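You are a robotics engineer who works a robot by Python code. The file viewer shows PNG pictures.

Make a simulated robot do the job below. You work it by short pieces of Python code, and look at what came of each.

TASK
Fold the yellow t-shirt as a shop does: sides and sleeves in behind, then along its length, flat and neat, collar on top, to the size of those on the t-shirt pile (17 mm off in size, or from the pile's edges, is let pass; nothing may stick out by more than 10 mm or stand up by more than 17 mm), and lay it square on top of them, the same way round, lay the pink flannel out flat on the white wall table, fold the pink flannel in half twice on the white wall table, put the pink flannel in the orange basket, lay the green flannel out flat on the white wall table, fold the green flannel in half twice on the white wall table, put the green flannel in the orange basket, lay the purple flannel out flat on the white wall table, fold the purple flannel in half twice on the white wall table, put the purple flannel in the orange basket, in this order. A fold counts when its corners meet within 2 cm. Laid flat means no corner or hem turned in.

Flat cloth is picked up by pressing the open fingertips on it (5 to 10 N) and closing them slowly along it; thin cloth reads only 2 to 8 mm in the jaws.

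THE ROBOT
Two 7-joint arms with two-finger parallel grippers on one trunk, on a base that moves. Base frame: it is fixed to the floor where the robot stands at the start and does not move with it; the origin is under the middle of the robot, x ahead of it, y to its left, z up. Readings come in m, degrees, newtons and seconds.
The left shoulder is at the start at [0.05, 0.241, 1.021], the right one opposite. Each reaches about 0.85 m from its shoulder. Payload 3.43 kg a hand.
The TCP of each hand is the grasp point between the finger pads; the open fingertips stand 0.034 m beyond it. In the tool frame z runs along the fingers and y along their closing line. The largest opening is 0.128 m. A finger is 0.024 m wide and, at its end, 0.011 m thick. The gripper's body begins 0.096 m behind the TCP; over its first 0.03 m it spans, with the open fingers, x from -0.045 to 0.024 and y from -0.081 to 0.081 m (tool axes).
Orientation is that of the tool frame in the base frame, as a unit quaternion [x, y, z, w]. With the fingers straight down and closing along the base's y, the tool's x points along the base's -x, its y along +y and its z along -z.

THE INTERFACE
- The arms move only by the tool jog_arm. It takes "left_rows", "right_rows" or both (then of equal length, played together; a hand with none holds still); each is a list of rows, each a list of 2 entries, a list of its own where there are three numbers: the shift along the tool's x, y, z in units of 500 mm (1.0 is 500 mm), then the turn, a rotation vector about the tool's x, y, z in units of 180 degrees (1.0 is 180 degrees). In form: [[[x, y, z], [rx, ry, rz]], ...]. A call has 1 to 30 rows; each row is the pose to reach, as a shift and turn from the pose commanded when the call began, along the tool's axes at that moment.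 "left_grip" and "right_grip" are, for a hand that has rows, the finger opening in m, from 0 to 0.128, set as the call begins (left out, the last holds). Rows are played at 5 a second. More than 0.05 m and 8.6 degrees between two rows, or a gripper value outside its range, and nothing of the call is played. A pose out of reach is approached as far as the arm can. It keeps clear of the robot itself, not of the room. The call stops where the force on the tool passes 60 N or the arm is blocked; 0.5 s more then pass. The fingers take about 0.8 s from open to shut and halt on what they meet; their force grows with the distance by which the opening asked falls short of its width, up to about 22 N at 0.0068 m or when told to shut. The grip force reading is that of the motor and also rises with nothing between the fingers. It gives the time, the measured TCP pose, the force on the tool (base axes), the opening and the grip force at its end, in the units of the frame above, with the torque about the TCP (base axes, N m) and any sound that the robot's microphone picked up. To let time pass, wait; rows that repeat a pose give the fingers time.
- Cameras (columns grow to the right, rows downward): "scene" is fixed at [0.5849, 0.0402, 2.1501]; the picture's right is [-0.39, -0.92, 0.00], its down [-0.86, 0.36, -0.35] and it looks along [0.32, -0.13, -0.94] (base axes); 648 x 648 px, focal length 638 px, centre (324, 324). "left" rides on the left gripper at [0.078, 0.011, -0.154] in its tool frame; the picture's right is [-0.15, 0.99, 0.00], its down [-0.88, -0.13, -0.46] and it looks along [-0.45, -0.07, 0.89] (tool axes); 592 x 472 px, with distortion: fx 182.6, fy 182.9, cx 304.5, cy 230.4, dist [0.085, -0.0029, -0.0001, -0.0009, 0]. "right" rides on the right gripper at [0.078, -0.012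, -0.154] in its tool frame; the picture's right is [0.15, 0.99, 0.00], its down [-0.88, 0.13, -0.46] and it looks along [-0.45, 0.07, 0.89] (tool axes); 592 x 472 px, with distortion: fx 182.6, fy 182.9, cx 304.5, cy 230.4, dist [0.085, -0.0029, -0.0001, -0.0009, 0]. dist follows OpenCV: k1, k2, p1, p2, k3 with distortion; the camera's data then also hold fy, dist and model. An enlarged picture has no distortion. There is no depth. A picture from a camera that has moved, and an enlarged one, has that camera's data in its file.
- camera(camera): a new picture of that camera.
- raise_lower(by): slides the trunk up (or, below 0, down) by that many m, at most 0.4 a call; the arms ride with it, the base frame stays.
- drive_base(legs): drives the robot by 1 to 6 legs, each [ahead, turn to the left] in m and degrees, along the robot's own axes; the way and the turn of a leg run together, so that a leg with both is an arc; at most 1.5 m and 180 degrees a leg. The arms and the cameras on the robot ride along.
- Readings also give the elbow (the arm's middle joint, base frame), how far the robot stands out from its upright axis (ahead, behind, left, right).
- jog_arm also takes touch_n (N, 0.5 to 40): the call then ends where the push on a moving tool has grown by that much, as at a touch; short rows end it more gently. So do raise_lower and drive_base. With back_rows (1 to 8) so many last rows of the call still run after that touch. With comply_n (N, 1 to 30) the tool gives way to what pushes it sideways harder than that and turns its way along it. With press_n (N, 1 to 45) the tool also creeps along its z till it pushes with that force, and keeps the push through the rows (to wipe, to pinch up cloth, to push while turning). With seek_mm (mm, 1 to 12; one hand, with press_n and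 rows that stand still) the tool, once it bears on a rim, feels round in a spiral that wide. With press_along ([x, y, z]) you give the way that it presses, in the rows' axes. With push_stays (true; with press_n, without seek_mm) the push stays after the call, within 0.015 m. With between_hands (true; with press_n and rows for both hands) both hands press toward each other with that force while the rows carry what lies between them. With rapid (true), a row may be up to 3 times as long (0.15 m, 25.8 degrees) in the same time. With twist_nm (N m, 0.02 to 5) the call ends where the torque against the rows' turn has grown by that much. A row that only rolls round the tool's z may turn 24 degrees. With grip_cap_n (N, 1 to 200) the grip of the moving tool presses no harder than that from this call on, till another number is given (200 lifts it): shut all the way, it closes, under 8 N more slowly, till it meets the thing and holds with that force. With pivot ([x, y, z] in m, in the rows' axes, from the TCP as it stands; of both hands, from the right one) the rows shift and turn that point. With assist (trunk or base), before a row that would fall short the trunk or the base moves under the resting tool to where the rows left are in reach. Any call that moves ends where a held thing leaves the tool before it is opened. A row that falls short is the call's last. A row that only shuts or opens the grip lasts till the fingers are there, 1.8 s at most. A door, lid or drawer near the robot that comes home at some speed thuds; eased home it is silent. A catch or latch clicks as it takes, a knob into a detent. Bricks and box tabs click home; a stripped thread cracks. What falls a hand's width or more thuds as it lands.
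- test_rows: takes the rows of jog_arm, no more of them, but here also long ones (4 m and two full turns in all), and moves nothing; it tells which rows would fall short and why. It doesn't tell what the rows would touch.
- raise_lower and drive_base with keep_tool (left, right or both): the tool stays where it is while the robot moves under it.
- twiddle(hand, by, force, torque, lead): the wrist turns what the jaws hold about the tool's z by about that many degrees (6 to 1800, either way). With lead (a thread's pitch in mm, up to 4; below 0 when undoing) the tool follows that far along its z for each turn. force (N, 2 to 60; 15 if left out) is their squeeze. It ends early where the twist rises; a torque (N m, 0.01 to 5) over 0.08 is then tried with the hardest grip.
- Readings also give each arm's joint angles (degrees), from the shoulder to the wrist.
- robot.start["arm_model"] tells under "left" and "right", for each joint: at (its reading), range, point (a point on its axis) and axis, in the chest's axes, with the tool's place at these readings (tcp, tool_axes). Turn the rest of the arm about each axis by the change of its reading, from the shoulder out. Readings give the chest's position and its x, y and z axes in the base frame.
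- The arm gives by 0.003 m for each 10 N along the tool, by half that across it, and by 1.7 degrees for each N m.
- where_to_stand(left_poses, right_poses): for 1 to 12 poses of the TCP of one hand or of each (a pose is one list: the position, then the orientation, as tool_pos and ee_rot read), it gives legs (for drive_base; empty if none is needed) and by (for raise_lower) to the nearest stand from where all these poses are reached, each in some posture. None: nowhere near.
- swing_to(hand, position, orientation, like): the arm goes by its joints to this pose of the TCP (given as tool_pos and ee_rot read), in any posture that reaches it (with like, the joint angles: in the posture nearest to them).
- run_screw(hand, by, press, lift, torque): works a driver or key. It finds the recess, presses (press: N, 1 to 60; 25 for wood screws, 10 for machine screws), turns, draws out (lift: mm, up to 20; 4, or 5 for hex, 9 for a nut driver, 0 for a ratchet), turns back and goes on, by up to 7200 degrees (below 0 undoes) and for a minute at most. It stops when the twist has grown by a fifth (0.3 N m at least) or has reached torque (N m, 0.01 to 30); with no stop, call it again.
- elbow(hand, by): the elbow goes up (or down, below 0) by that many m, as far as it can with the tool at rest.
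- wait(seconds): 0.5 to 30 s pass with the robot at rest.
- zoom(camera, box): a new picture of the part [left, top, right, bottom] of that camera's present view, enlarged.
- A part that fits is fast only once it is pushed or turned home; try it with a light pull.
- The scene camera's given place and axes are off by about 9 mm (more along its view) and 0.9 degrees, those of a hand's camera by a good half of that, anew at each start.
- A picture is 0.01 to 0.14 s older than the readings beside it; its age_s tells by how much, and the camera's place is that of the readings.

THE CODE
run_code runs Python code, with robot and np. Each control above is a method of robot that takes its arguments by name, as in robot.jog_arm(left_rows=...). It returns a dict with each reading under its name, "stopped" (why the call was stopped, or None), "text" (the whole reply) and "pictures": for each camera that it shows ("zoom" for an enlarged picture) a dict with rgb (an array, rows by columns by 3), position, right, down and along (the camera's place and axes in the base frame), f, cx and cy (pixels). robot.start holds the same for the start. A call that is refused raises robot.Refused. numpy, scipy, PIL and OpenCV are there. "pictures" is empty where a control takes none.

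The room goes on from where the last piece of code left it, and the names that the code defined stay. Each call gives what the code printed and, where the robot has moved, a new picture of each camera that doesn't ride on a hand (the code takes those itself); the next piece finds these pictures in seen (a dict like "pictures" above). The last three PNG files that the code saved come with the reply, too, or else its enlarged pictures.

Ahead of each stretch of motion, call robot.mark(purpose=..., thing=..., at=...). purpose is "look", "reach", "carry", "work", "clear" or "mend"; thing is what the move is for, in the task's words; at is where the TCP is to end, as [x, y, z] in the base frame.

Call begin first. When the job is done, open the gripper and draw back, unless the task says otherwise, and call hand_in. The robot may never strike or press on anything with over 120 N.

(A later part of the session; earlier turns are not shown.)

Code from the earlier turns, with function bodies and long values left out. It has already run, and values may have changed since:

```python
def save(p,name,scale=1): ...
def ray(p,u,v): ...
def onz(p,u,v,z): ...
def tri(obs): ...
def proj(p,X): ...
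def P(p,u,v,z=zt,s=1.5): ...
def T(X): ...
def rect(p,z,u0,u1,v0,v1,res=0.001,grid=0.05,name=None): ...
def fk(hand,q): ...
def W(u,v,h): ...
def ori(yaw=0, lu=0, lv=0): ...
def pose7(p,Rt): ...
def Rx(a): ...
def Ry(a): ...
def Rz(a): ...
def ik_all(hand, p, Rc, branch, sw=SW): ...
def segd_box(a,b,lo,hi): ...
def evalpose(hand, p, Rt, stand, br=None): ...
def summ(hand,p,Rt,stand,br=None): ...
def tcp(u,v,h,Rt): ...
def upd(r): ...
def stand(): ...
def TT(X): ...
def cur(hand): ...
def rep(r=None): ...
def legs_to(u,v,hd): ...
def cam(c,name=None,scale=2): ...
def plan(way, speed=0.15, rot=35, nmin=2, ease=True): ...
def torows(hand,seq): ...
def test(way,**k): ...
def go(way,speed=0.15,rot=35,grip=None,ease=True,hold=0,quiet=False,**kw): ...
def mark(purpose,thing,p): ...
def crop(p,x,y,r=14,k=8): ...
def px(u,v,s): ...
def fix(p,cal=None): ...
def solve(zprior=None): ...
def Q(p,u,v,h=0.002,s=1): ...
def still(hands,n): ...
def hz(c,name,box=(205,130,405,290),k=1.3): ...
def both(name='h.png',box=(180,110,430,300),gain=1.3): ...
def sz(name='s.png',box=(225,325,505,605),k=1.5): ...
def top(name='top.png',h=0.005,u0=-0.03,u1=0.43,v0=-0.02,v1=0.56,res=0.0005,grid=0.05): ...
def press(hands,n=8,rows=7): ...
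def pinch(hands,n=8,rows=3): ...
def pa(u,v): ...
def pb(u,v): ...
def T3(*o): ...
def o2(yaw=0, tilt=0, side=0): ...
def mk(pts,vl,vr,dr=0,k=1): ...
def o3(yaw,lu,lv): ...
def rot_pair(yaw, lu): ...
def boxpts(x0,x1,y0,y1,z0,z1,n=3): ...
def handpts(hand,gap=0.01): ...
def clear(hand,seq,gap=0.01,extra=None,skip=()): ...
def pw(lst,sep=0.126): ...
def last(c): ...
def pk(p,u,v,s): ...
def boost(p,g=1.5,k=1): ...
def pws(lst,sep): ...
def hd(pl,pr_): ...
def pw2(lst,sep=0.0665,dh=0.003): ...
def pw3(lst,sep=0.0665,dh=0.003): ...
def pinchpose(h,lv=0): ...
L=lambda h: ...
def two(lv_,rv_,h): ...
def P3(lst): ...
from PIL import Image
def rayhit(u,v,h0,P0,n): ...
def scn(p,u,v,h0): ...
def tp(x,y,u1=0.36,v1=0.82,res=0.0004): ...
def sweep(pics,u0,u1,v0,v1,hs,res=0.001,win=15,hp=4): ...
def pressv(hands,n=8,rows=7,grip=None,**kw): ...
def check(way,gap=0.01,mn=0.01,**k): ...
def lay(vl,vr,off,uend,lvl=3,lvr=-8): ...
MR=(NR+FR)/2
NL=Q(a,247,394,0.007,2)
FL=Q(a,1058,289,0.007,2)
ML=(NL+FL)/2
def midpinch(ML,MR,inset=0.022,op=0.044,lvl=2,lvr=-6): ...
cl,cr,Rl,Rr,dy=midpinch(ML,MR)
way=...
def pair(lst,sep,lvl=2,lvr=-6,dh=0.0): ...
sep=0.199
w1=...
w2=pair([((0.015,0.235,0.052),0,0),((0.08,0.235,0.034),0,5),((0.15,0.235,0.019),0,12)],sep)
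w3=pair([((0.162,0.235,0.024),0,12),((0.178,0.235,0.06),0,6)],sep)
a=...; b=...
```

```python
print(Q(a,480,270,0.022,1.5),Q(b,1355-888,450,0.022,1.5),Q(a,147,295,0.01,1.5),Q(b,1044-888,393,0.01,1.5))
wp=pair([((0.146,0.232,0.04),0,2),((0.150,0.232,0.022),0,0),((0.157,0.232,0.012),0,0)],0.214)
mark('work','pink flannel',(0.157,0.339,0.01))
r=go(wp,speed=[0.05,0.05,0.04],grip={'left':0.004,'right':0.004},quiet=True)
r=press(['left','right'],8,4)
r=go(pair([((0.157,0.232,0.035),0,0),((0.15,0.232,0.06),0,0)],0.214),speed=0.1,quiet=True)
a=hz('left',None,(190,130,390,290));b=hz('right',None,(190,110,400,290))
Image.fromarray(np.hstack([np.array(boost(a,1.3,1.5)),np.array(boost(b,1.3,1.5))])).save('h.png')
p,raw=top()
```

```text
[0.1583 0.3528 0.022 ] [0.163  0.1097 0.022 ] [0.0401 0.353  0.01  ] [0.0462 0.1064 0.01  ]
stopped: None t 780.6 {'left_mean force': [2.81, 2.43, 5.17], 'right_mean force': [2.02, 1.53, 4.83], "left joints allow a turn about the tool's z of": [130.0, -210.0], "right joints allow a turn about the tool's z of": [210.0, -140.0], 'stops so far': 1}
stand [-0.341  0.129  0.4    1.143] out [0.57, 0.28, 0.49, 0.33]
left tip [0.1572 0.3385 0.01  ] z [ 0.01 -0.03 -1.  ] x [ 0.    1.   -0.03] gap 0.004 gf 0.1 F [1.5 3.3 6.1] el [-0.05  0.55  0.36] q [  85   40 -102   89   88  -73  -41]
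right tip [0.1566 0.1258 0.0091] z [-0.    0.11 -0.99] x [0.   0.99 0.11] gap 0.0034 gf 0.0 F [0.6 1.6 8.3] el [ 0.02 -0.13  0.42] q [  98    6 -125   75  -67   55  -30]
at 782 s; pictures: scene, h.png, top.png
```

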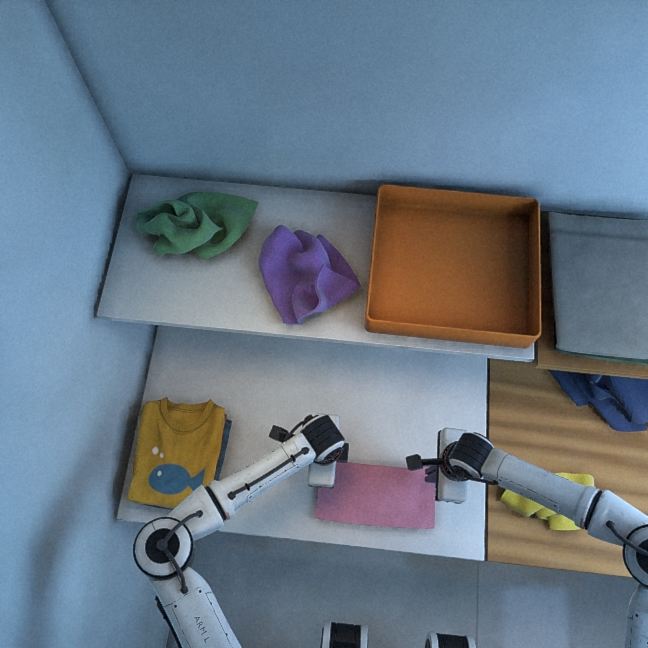

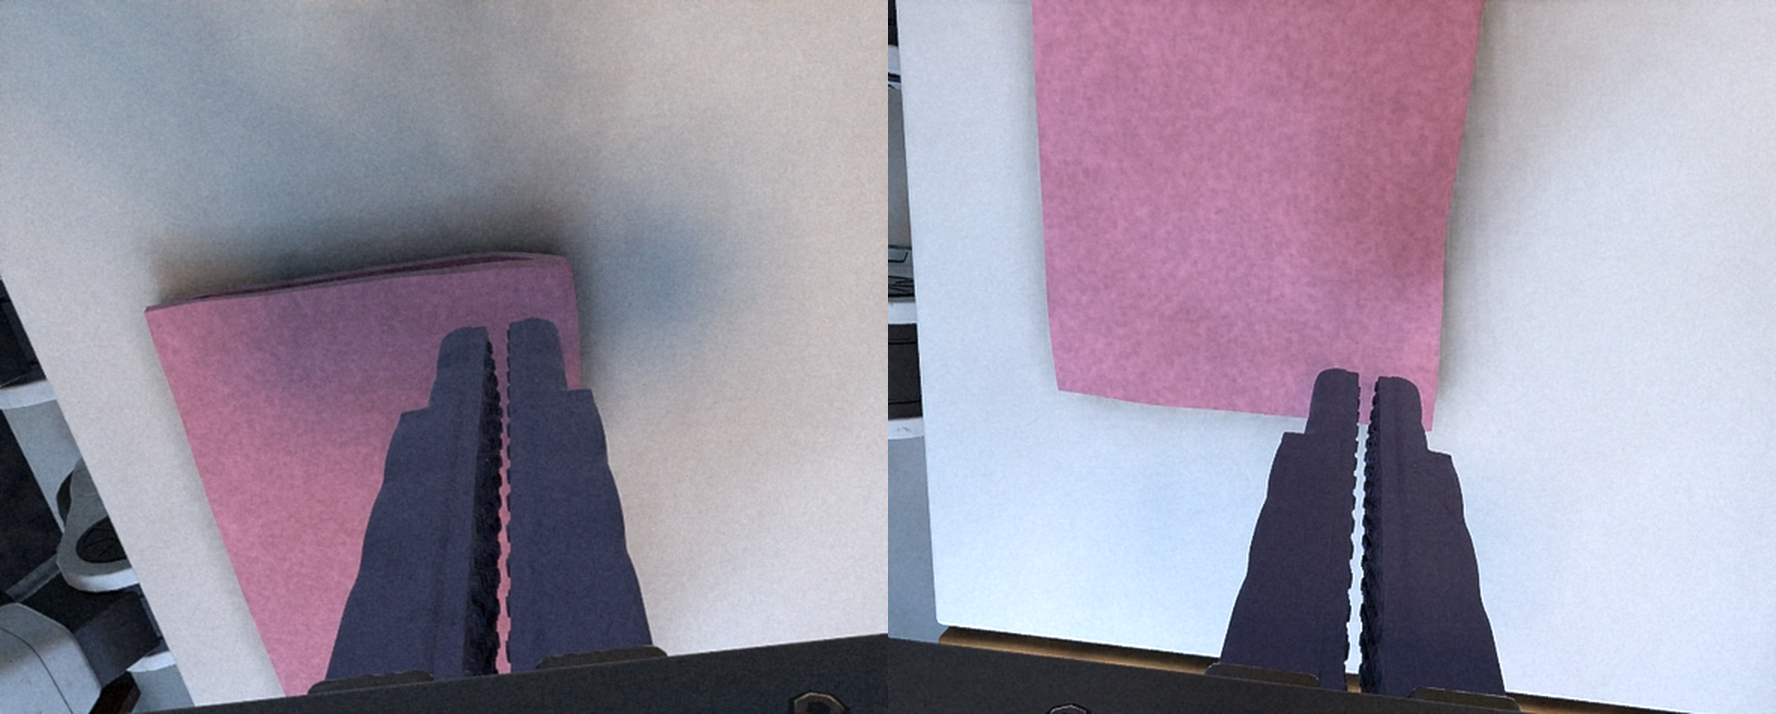

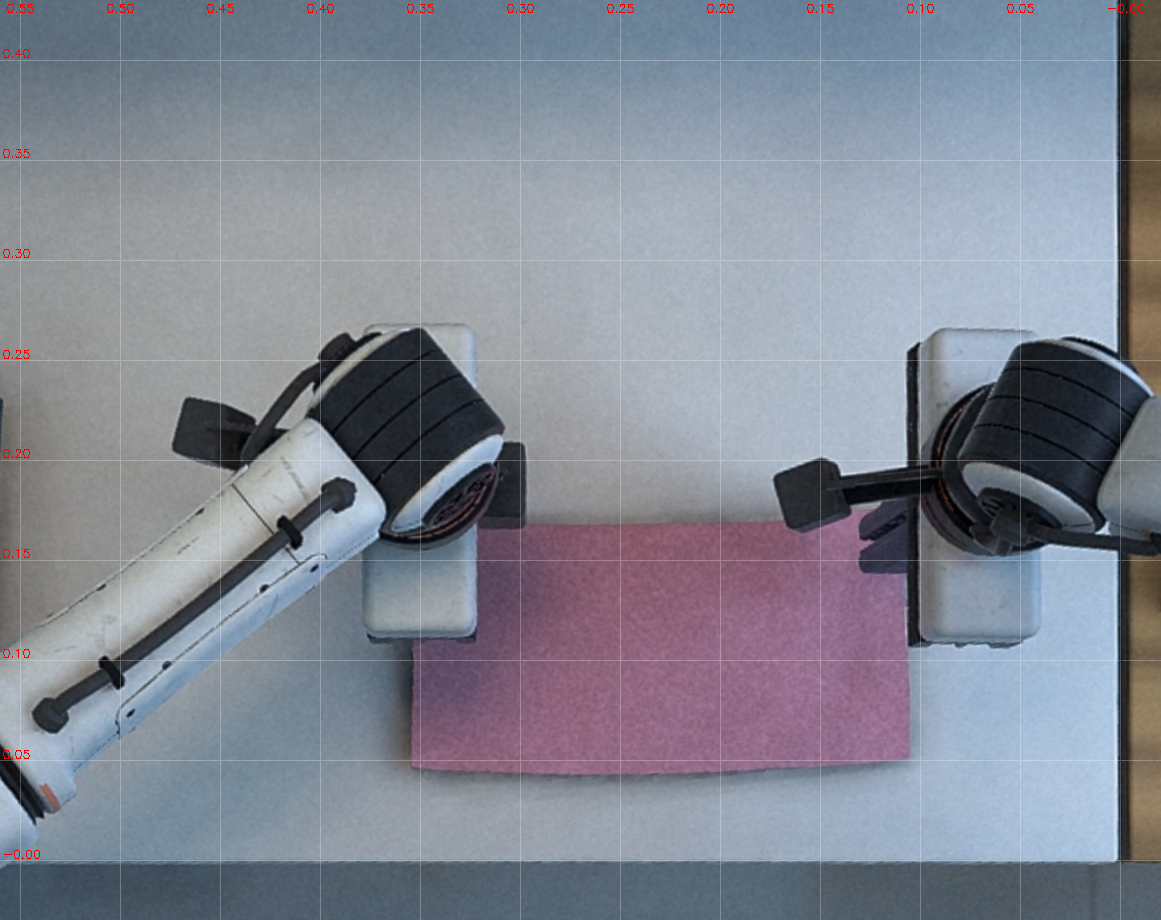

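```python
NL=Q(a,147,310,0.01,1.5);FL=Q(a,571,262,0.01,1.5);NR=Q(b,1058-888,390,0.01,1.5);FR=Q(b,1433-888,430,0.01,1.5);print(NL,FL,NR,FR)
MN=(NL+NR)/2;MF=(FL+FR)/2;print(MN,MF)
def PP(lst):
    # (centre,yaw,lu,sep,l1,l2,dh)
    L=[];R_=[]
    for c,yaw,lu,sep,l1,l2,dh in lst:
        w=pw3([(c,yaw,lu,0,l1,l2)],sep=sep,dh=dh);L+=w['left'];R_+=w['right']
    return {'left':L,'right':R_}
cm=(MN+MF)/2;cm[0]-=0.002;yw=180+np.degrees(np.arctan2(MF[1]-MN[1],MF[0]-MN[0]));print(cm,yw)
way=PP([((0.125,0.231,0.065),228,0,0.15,-4,14,0),((cm[0],cm[1],0.05),yw+4,0,0.09,-5,22,0.003),((cm[0],cm[1],0.03),yw,0,0.081,-5,22,0.004),((cm[0],cm[1],0.0145),yw,0,0.081,-5,22,0.004)])
for h in way:
    for p_,Rm in way[h]: print(h,np.round(p_,3),summ(h,tcp(*p_,Rm),Rm,stand()))
print(check(way,0.048))
```

```text
[0.045  0.3532 0.01  ] [0.1696 0.3501 0.01  ] [0.0497 0.106  0.01  ] [0.1759 0.1105 0.01  ]
[0.0473 0.2296 0.01  ] [0.1728 0.2303 0.01  ]
[0.1081 0.23   0.01  ] 180.29442305154348
left [0.175 0.287 0.065] sw 48..141 q@59 [  64   26  -58   82   67 -104  -86] el [-0.03  0.49  0.27] wall(min sw) 0.24 wall 0.22 shelf 0.08
left [0.153 0.233 0.048] sw 48..144 q@59 [  64   19  -62   80   66 -105 -123] el [-0.02  0.46  0.26] wall(min sw) 0.28 wall 0.25 shelf 0.09
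left [0.149 0.23  0.028] sw 45..144 q@59 [  62   18  -63   80   64 -104 -127] el [-0.02  0.45  0.25] wall(min sw) 0.28 wall 0.26 shelf 0.10
left [0.149 0.23  0.012] sw 42..144 q@59 [  60   18  -63   79   63 -102 -128] el [-0.03  0.45  0.24] wall(min sw) 0.29 wall 0.26 shelf 0.10
right [0.075 0.175 0.065] sw 33..150 q@59 [  61   12  -70  105 -124   97   34] el [-0.02 -0.16  0.24] wall(min sw) 0.81 wall 0.87 shelf 0.23
right [0.063 0.227 0.052] sw 39..144 q@59 [  60   -3  -80  100 -141  105   87] el [-0.02 -0.07  0.23] wall(min sw) 0.76 wall 0.78 shelf 0.30
right [0.068 0.23  0.032] sw 39..141 q@59 [  59   -4  -82   96 -143  103   90] el [-0.02 -0.07  0.23] wall(min sw) 0.76 wall 0.78 shelf 0.30
right [0.068 0.23  0.016] sw 42..138 q@59 [  58   -4  -83   95 -144  101   90] el [-0.03 -0.07  0.22] wall(min sw) 0.76 wall 0.78 shelf 0.30
left {}
right {}
hands 0.03 15 of 16
16 rows; every row is in reach
True
at 782 s; pictures: scene
```

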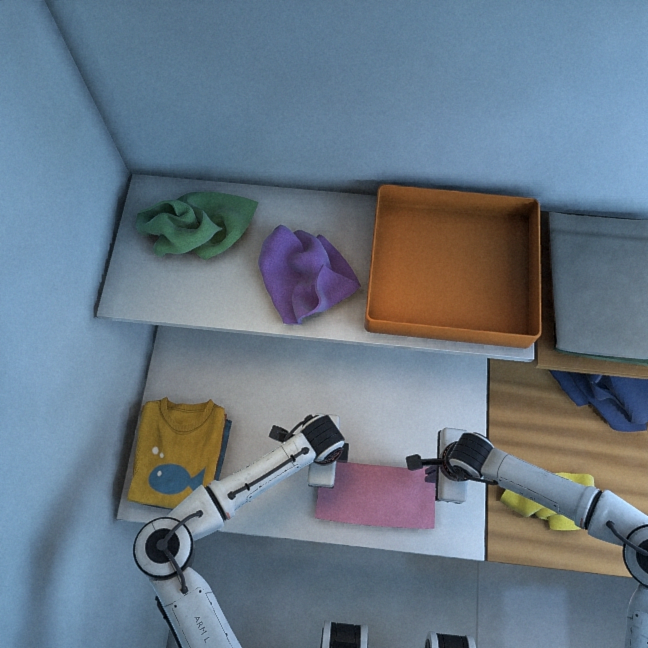

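```python
mark('reach','pink flannel',(0.149,0.23,0.01))
r=go(way,speed=[0.15,0.12,0.08,0.05],rot=40,grip={'left':0.048,'right':0.048},quiet=True)
r=press(['left','right'],8,4)
r=pinch(['left','right'],8,3)
a,b=both('h.png',(150,100,450,310),1.3)
```

```text
stopped: None t 787.0 {'left_mean force': [4.27, 2.05, 4.99], 'right_mean force': [-0.1, 2.39, 3.83], "left joints allow a turn about the tool's z of": [40.0, -290.0], "right joints allow a turn about the tool's z of": [100.0, -120.0], 'stops so far': 1}
stand [-0.341  0.129  0.4    1.144] out [0.61, 0.28, 0.4, 0.3]
left tip [0.1484 0.2293 0.0109] z [-0.09  0.   -1.  ] x [ 1.    0.01 -0.09] gap 0.0481 gf 0.0 F [3.  3.7 4.9] el [-0.    0.46  0.35] q [  84   21 -100   78   91  -80 -123]
right tip [0.0693 0.2299 0.0127] z [ 0.37 -0.   -0.93] x [0.93 0.01 0.37] gap 0.0475 gf 0.1 F [-2.5  0.9  6.6] el [ 0.01 -0.03  0.41] q [  97  -12 -119   93 -107   67  113]
stopped: None t 790.0 {'left_mean force': [4.62, 1.68, 8.12], 'right_mean force': [-0.63, 2.26, 7.32], "left joints allow a turn about the tool's z of": [40.0, -290.0], "right joints allow a turn about the tool's z of": [100.0, -120.0], 'stops so far': 1}
stand [-0.341  0.129  0.4    1.144] out [0.61, 0.28, 0.4, 0.3]
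left tip [0.148  0.2294 0.0101] z [-0.09 -0.   -1.  ] x [ 1.    0.01 -0.09] gap 0.009 gf 16.4 F [3.5 3.7 8. ] el [-0.    0.46  0.35] q [  83   21 -100   78   91  -80 -123]
right tip [0.0707 0.2301 0.013 ] z [ 0.37  0.   -0.93] x [0.93 0.   0.37] gap 0.0094 gf 19.7 F [-1.3  1.5  6.2] el [ 0.01 -0.03  0.41] q [  97  -12 -119   93 -108   66  113]
at 790 s; pictures: scene, h.png
```

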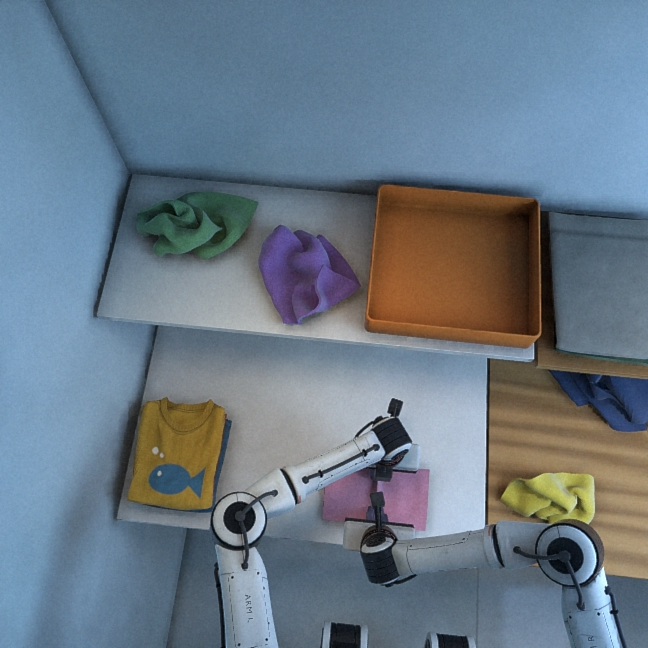

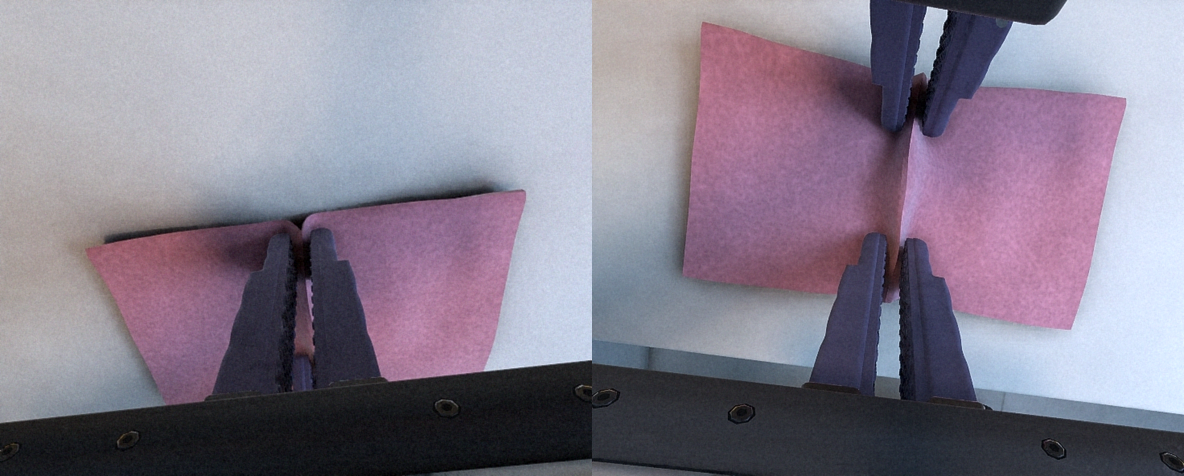

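```python
for h,q,pts in(('right',b,[(703-592,22),(1126-592,98),(684-592,275),(1071-592,328)]),):
    p_,Rm=cur(h);print(h,[np.round(Q(q,x,y,0.01,1)-p_,4) for x,y in pts])
s2=0.079;cv=0.225
def E(c,yaw,lu): return (c,yaw,lu,s2,-5,22,0.003)
w1=PP([E((0.103,0.229,0.06),184,0),E((0.07,0.228,0.125),212,0),E((0.01,cv,0.127),252,-2),E((-0.036,cv,0.10),270,-3),E((-0.034,cv,0.068),270,-2)])
if check(w1,0.009):
    mark('work','pink flannel',(-0.034,cv+0.04,0.068))
    r=go(w1,speed=[0.1,0.13,0.13,0.12,0.1],rot=40)
    a,b=both('h.png',(200,110,410,300),1.5)
```

```text
right [array([ 0.1031,  0.113 , -0.003 ]), array([ 0.1023, -0.1104, -0.003 ]), array([-0.0255,  0.1104, -0.003 ]), array([-0.0251, -0.1043, -0.003 ])]
left {}
right {}
hands 0.027 0 of 18
18 rows; every row is in reach
stopped: None t 794.1 {"left joints allow a turn about the tool's z of": [170.0, -170.0], "right joints allow a turn about the tool's z of": [160.0, -270.0], 'stops so far': 1}
stand [-0.341  0.129  0.4    1.142] out [0.4, 0.28, 0.52, 0.38]
left tip [-0.0341  0.2644  0.0646] z [ 0.04 -0.09 -1.  ] x [ 0.    1.   -0.09] gap 0.0083 gf 14.3 F [2.2 1.7 2.5] el [-0.07  0.58  0.38] q [  91   46 -103  135   79  -76   -1]
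right tip [-0.0336  0.1844  0.0662] z [ 0.03  0.37 -0.93] x [-0.01  0.93  0.37] gap 0.0083 gf 17.3 F [-0.   1.5  0.7] el [ 0.   -0.18  0.45] q [ 104   17 -116  123 -101   44   19]
at 796 s; pictures: scene, h.png
```

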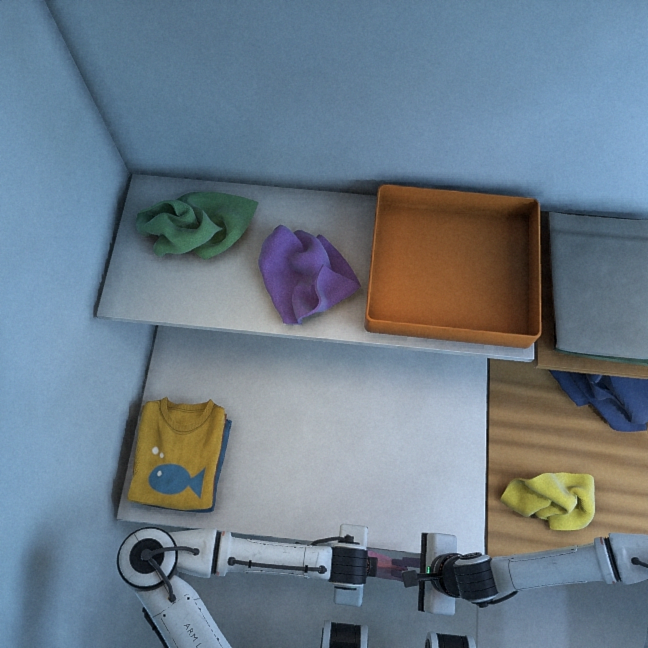

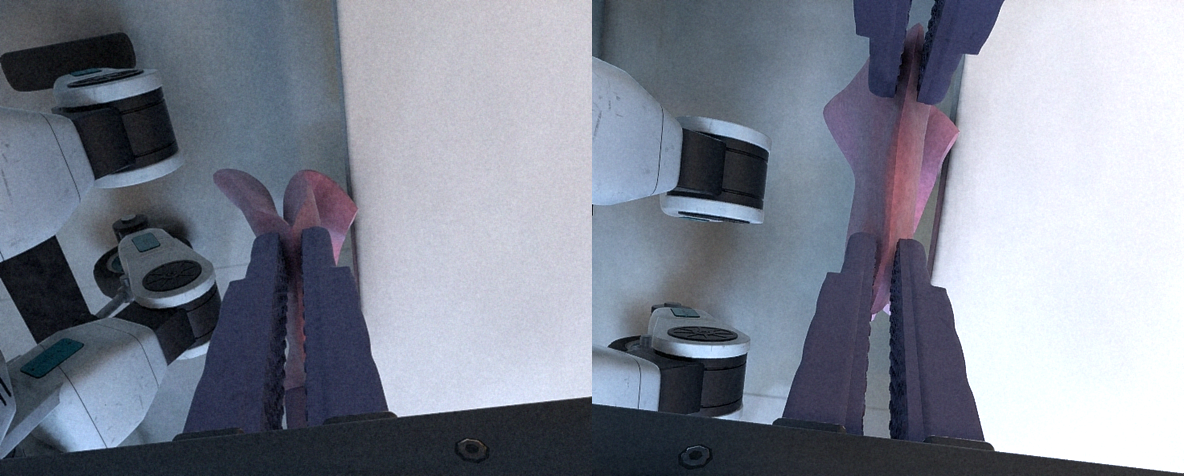

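```python
a=hz('left',None,(260,160,350,235));b=hz('right',None,(265,125,355,200))
Image.fromarray(np.hstack([np.array(boost(a,1.5,1.5)),np.array(boost(b,1.5,1.5))])).save('h.png')
ps=sz(None,(350,530,430,610));ps['who']='scene';boost(ps,1.4,1.5).save('s.png')
```

```text
at 796 s; pictures: h.png, s.png
```

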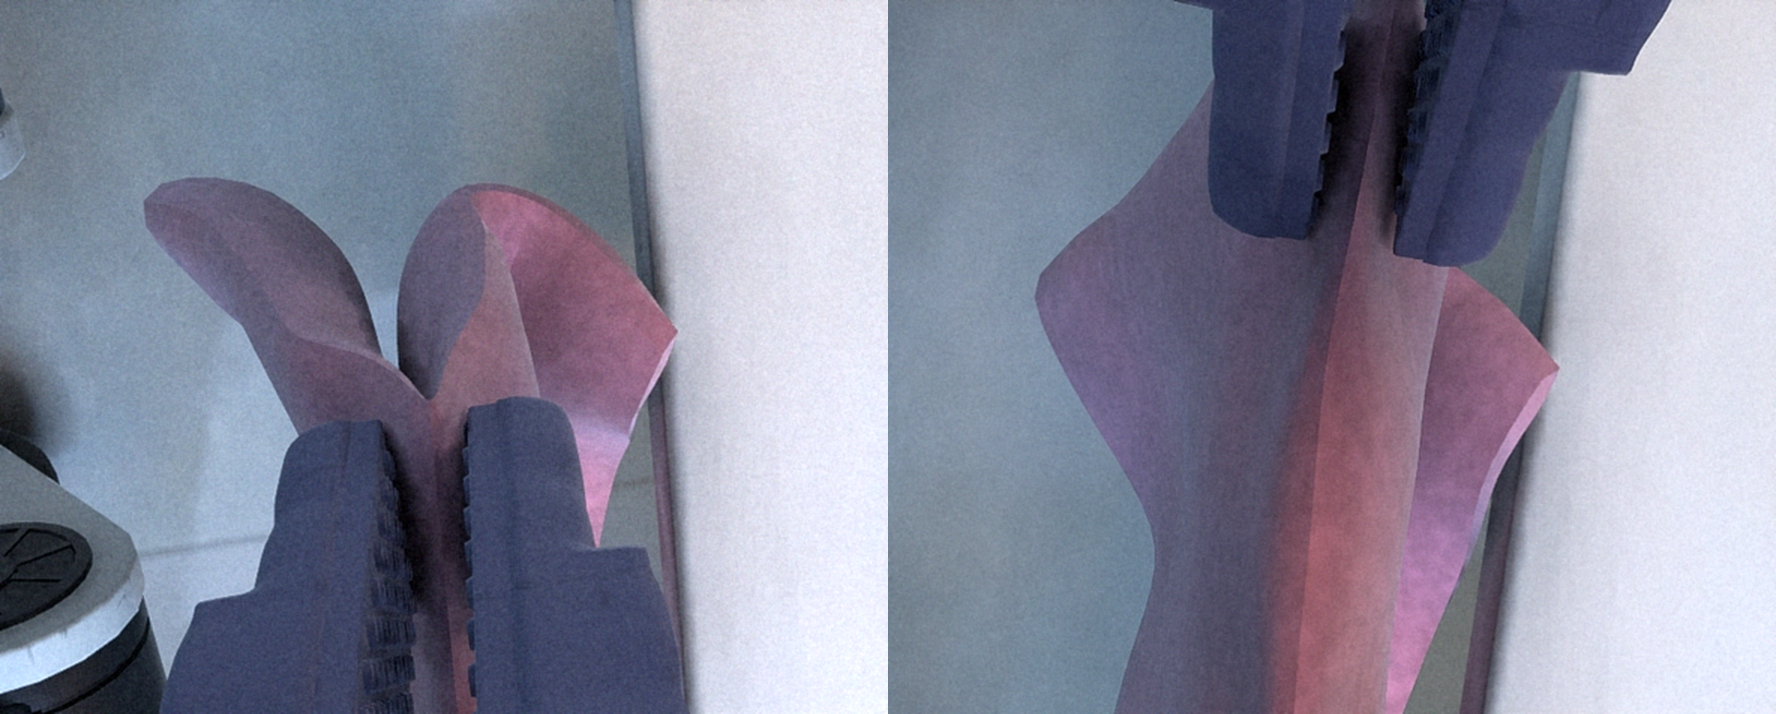

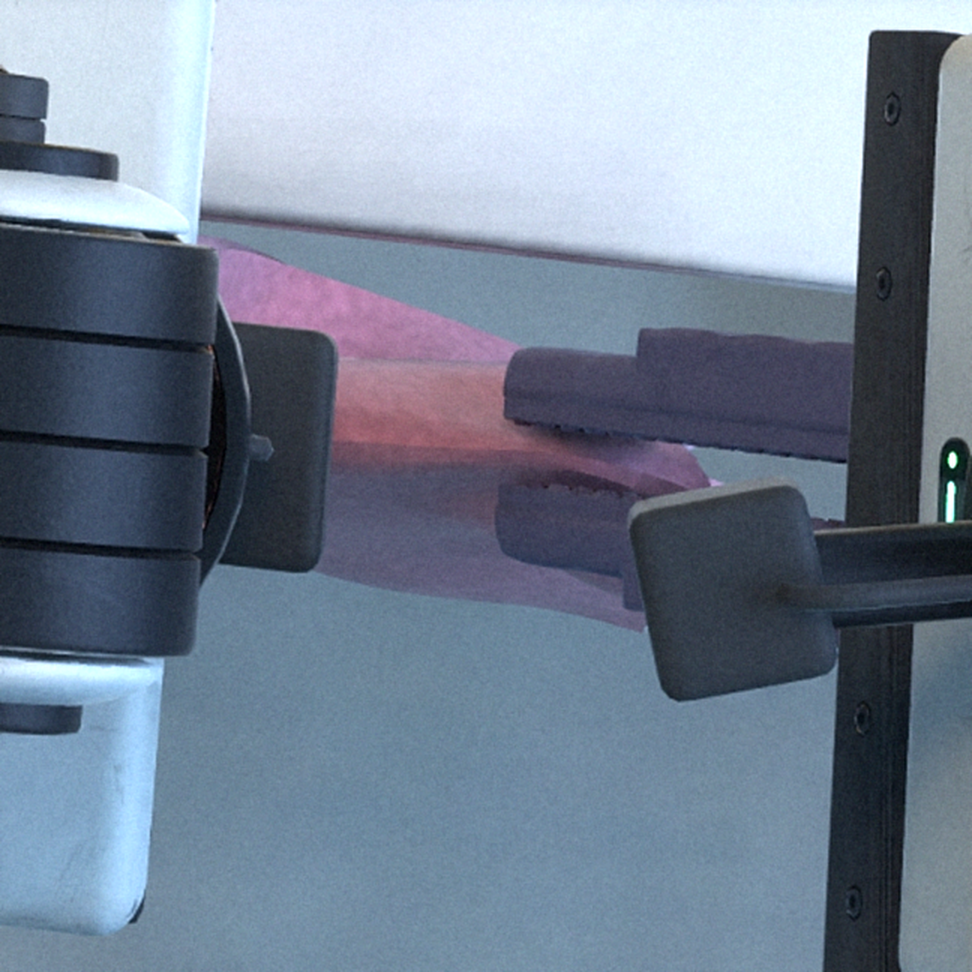

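```python
print(T3(pk(a,677,330,1.5),pk(b,1558-888,370,1.5)))
print(T3(pk(a,146,205,1.5),pk(b,1037-888,290,1.5)))
```

```text
(array([0.0005, 0.2607, 0.0094]), [0.0001, 0.0001])
(array([-0.0783,  0.2743, -0.0442]), [0.0001, 0.0001])
at 796 s; pictures: none, as the robot has not moved
```

```python
w=PP([E((-0.06,cv,0.066),270,0)])
if check(w,0.009):
    mark('mend','pink flannel',(-0.06,cv+0.04,0.066))
    r=go(w,speed=0.08)
    a=hz('left',None,(250,150,360,245));b=hz('right',None,(255,115,365,210))
    Image.fromarray(np.hstack([np.array(boost(a,1.5,1.5)),np.array(boost(b,1.5,1.5))])).save('h.png')
```

```text
left {}
right {}
hands 0.028 2 of 3
3 rows; every row is in reach
stopped: None t 796.8 {"left joints allow a turn about the tool's z of": [170.0, -170.0], "right joints allow a turn about the tool's z of": [160.0, -280.0], 'stops so far': 1}
stand [-0.341  0.129  0.4    1.142] out [0.4, 0.28, 0.52, 0.38]
left tip [-0.06    0.2649  0.0643] z [-0.   -0.09 -1.  ] x [-0.    1.   -0.09] gap 0.0081 gf 14.8 F [2.4 1.9 1.8] el [-0.07  0.59  0.38] q [  90   47 -103  138   80  -77    2]
right tip [-0.0597  0.1856  0.0674] z [ 0.    0.38 -0.93] x [-0.01  0.93  0.38] gap 0.0083 gf 17.6 F [-1.8  2.8  0.9] el [ 0.01 -0.18  0.44] q [ 103   17 -116  126 -103   44   24]
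at 799 s; pictures: scene, h.png
```

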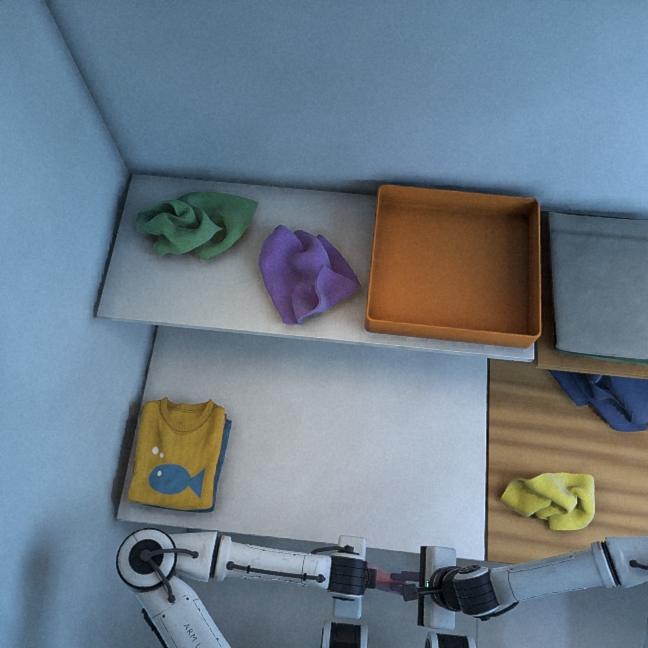

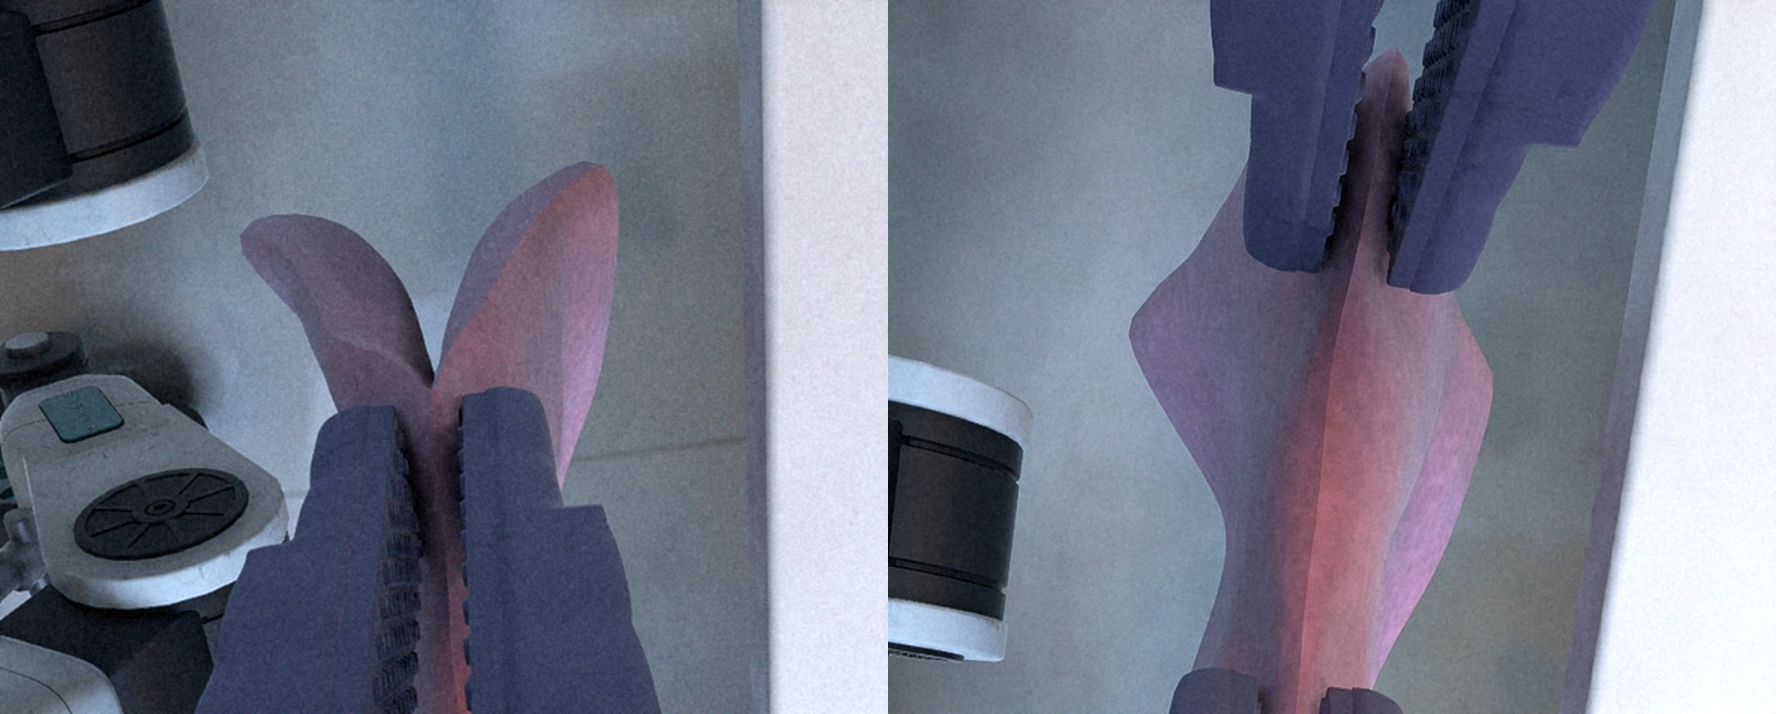

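```python
w2=PP([E((-0.02,cv,0.058),270,3),E((0.02,cv,0.049),270,8),E((0.075,cv,0.036),270,16),E((0.135,cv,0.025),270,24)])
if check(w2,0.009):
    mark('work','pink flannel',(0.135,cv+0.04,0.025))
    r=go(w2,speed=0.09)
    a=hz('left',None,(170,130,370,290));b=hz('right',None,(170,100,370,290))
    Image.fromarray(np.hstack([np.array(boost(a,1.4,1.5)),np.array(boost(b,1.4,1.5))])).save('h.png')
    p,raw=top('top.png',0.012,-0.02,0.22,0.1,0.35,res=0.0003)
```

```text
left {'shelf': (0.046, 'wrist', 9)}
right {}
hands 0.028 2 of 10
10 rows; every row is in reach
stopped: None t 802.5 {"left joints allow a turn about the tool's z of": [120.0, -230.0], "right joints allow a turn about the tool's z of": [230.0, -120.0], 'stops so far': 1}
stand [-0.341  0.129  0.4    1.143] out [0.64, 0.28, 0.39, 0.31]
left tip [0.1346 0.2642 0.0239] z [-0.4  -0.09 -0.91] x [-0.03  1.   -0.08] gap 0.0077 gf 13.2 F [1.1 1.4 4.1] el [0.   0.45 0.34] q [ 82  18 -99  56 108 -93 -53]
right tip [0.1342 0.1854 0.0262] z [-0.38  0.38 -0.85] x [0.15 0.93 0.34] gap 0.0079 gf 17.2 F [-1.3  2.  -0.2] el [ 0.01 -0.1   0.33] q [  81    3 -102   46  -55   78  -49]
at 802 s; pictures: scene, h.png, top.png
```

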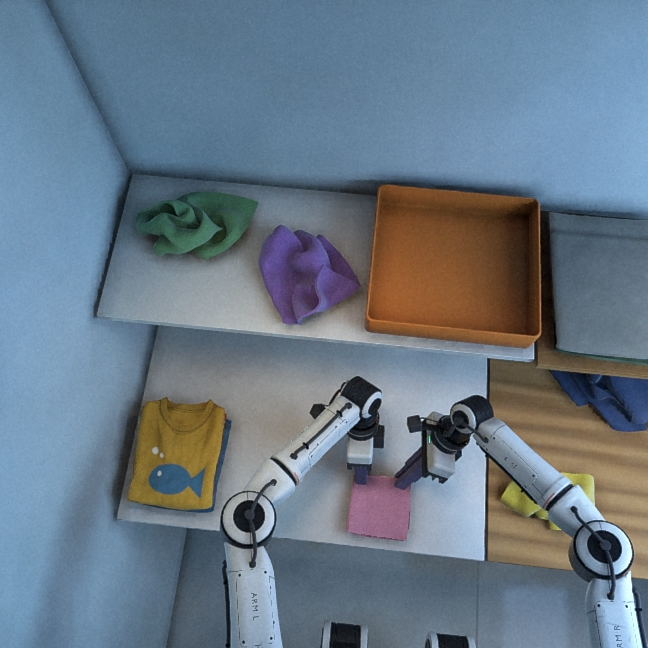

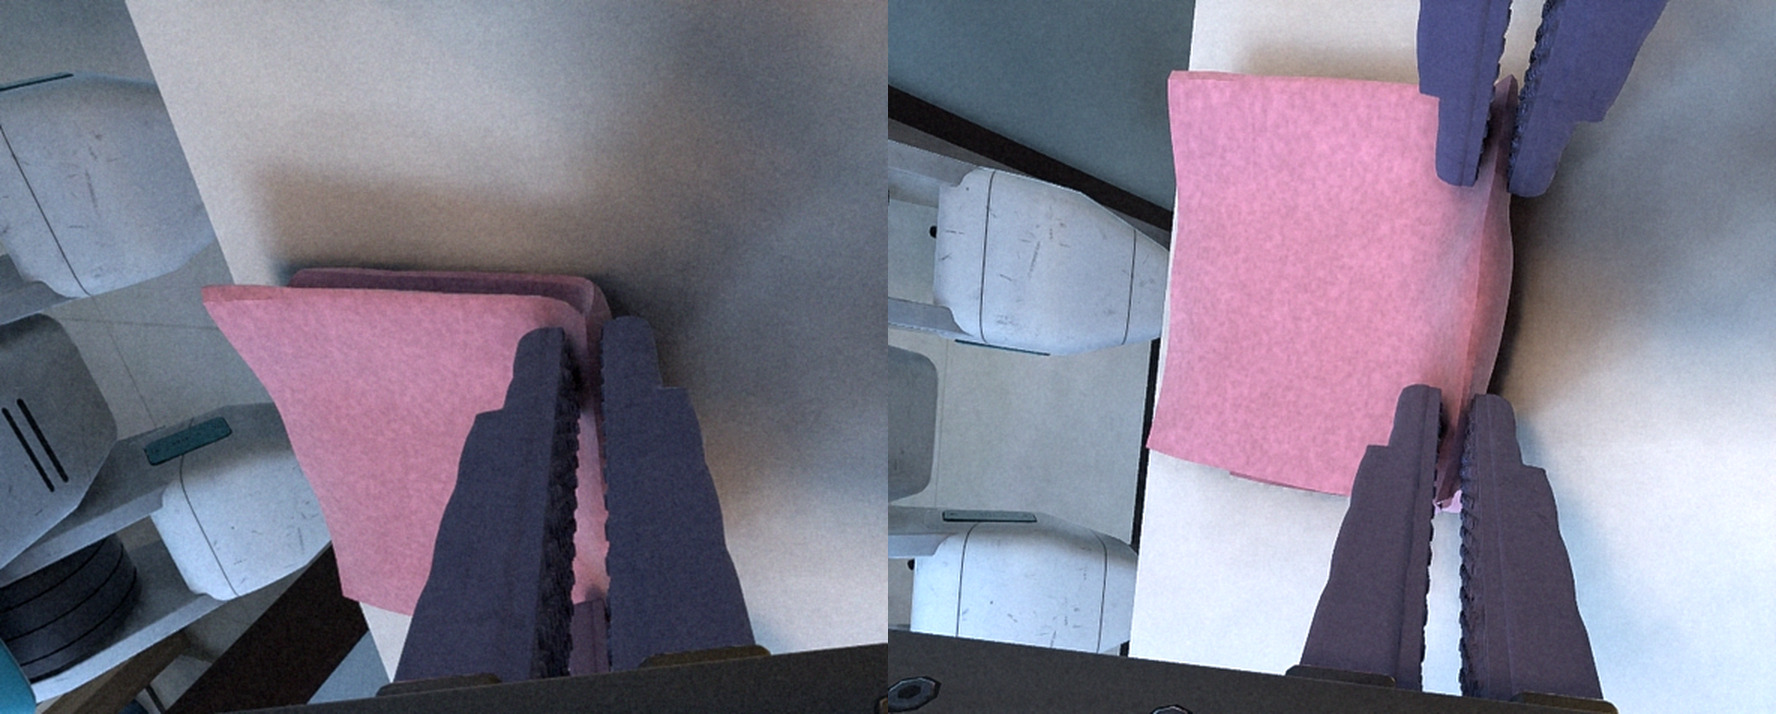

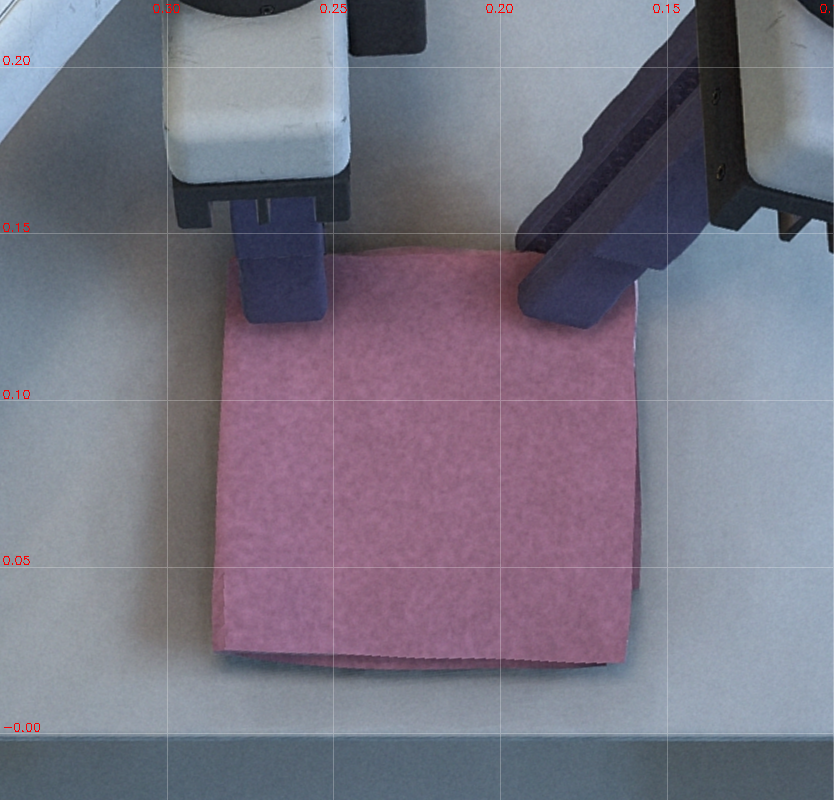

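```python
ps=dict(p);ps['who']='scene'
tp2=lambda x,y:(0.22-y*0.0003,0.35-x*0.0003)
print('top L',T3(pk(a,204,292,1.5),pk(b,1170-888,75,1.5),scn(ps,*tp2(216,651),0.012)))
print('top R',T3(pk(a,343,597,1.5),pk(b,1148-888,447,1.5),scn(ps,*tp2(625,662),0.012)))
print('bot L',Q(a,293,278,0.007,1.5))
print('bot R',T3(pk(b,1230-888,474,1.5),scn(ps,*tp2(640,589),0.012)),Q(b,1230-888,474,0.006,1.5))
b=hz('right',None,(215,160,325,250));boost(b,1.4,2).save('r.png')
ps=sz(None,(345,490,415,560));ps['who']='scene';boost(ps,1.3,1.5).save('s.png')
```

```text
top L (array([0.0235, 0.2857, 0.0324]), [0.0004, 0.0004, 0.0001])
top R (array([0.0207, 0.1646, 0.024 ]), [0.0005, 0.0007, 0.0006])
bot L [0.0314 0.2795 0.007 ]
bot R (array([0.0436, 0.1581, 0.0069]), [0.0007, 0.0007]) [0.0429 0.1587 0.006 ]
at 802 s; pictures: r.png, s.png
```

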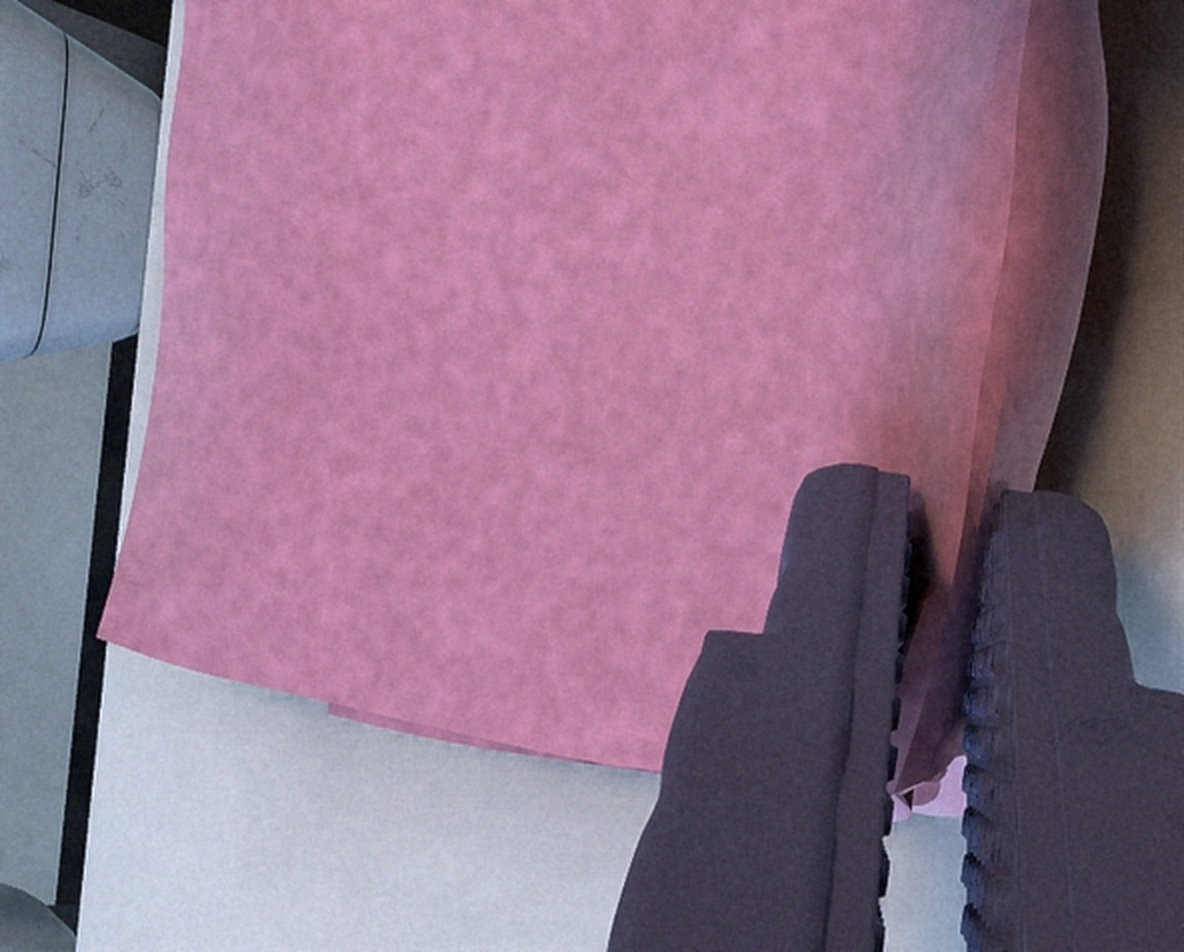

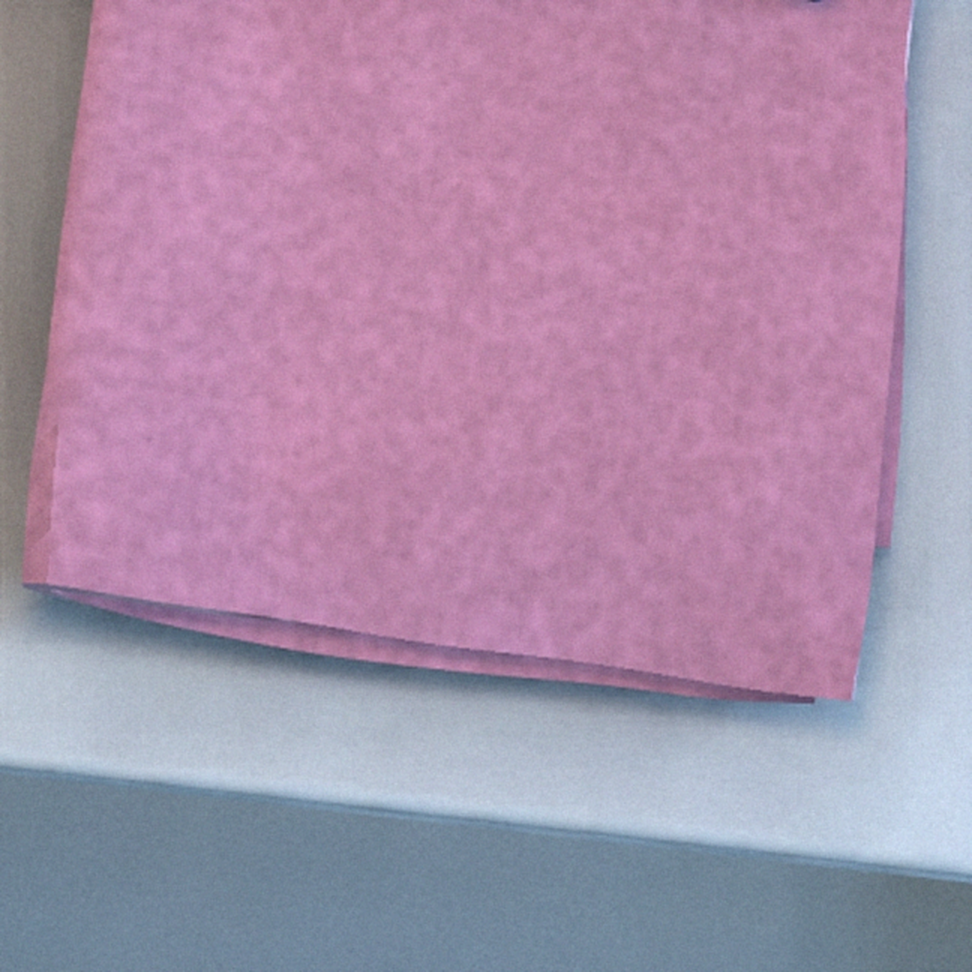

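```python
w3=PP([E((0.146,cv,0.031),270,24),E((0.152,cv,0.062),270,14)])
if check(w3,0.04):
    mark('clear','pink flannel',(0.152,cv+0.04,0.062))
    r=go(w3,speed=[0.014,0.07],grip={'left':0.04,'right':0.04})
    a=hz('left',None,(170,130,370,290));b=hz('right',None,(170,100,370,290))
    Image.fromarray(np.hstack([np.array(boost(a,1.4,1.5)),np.array(boost(b,1.4,1.5))])).save('h.png')
    p,raw=top('top.png',0.012,-0.02,0.22,0.1,0.35,res=0.0003)
```

```text
left {'shelf': (0.033, 'wrist', 0)}
right {'shelf': (0.048, 'wrist', 0)}
hands 0.028 2 of 4
4 rows; every row is in reach
stopped: None t 805.4 {"left joints allow a turn about the tool's z of": [120.0, -220.0], "right joints allow a turn about the tool's z of": [230.0, -130.0], 'stops so far': 1}
stand [-0.341  0.129  0.4    1.144] out [0.62, 0.28, 0.42, 0.34]
left tip [0.1514 0.2644 0.0606] z [-0.24 -0.09 -0.97] x [-0.02  1.   -0.08] gap 0.0398 gf 0.0 F [1.9 2.2 2.7] el [-0.01  0.48  0.37] q [ 88  24 -99  70 105 -86 -46]
right tip [0.1531 0.1851 0.0632] z [-0.22  0.38 -0.9 ] x [0.09 0.93 0.37] gap 0.04 gf 0.0 F [-0.1  1.9  0.2] el [ 0.02 -0.14  0.37] q [  89    8 -104   61  -58   69  -43]
at 805 s; pictures: scene, h.png, top.png
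```

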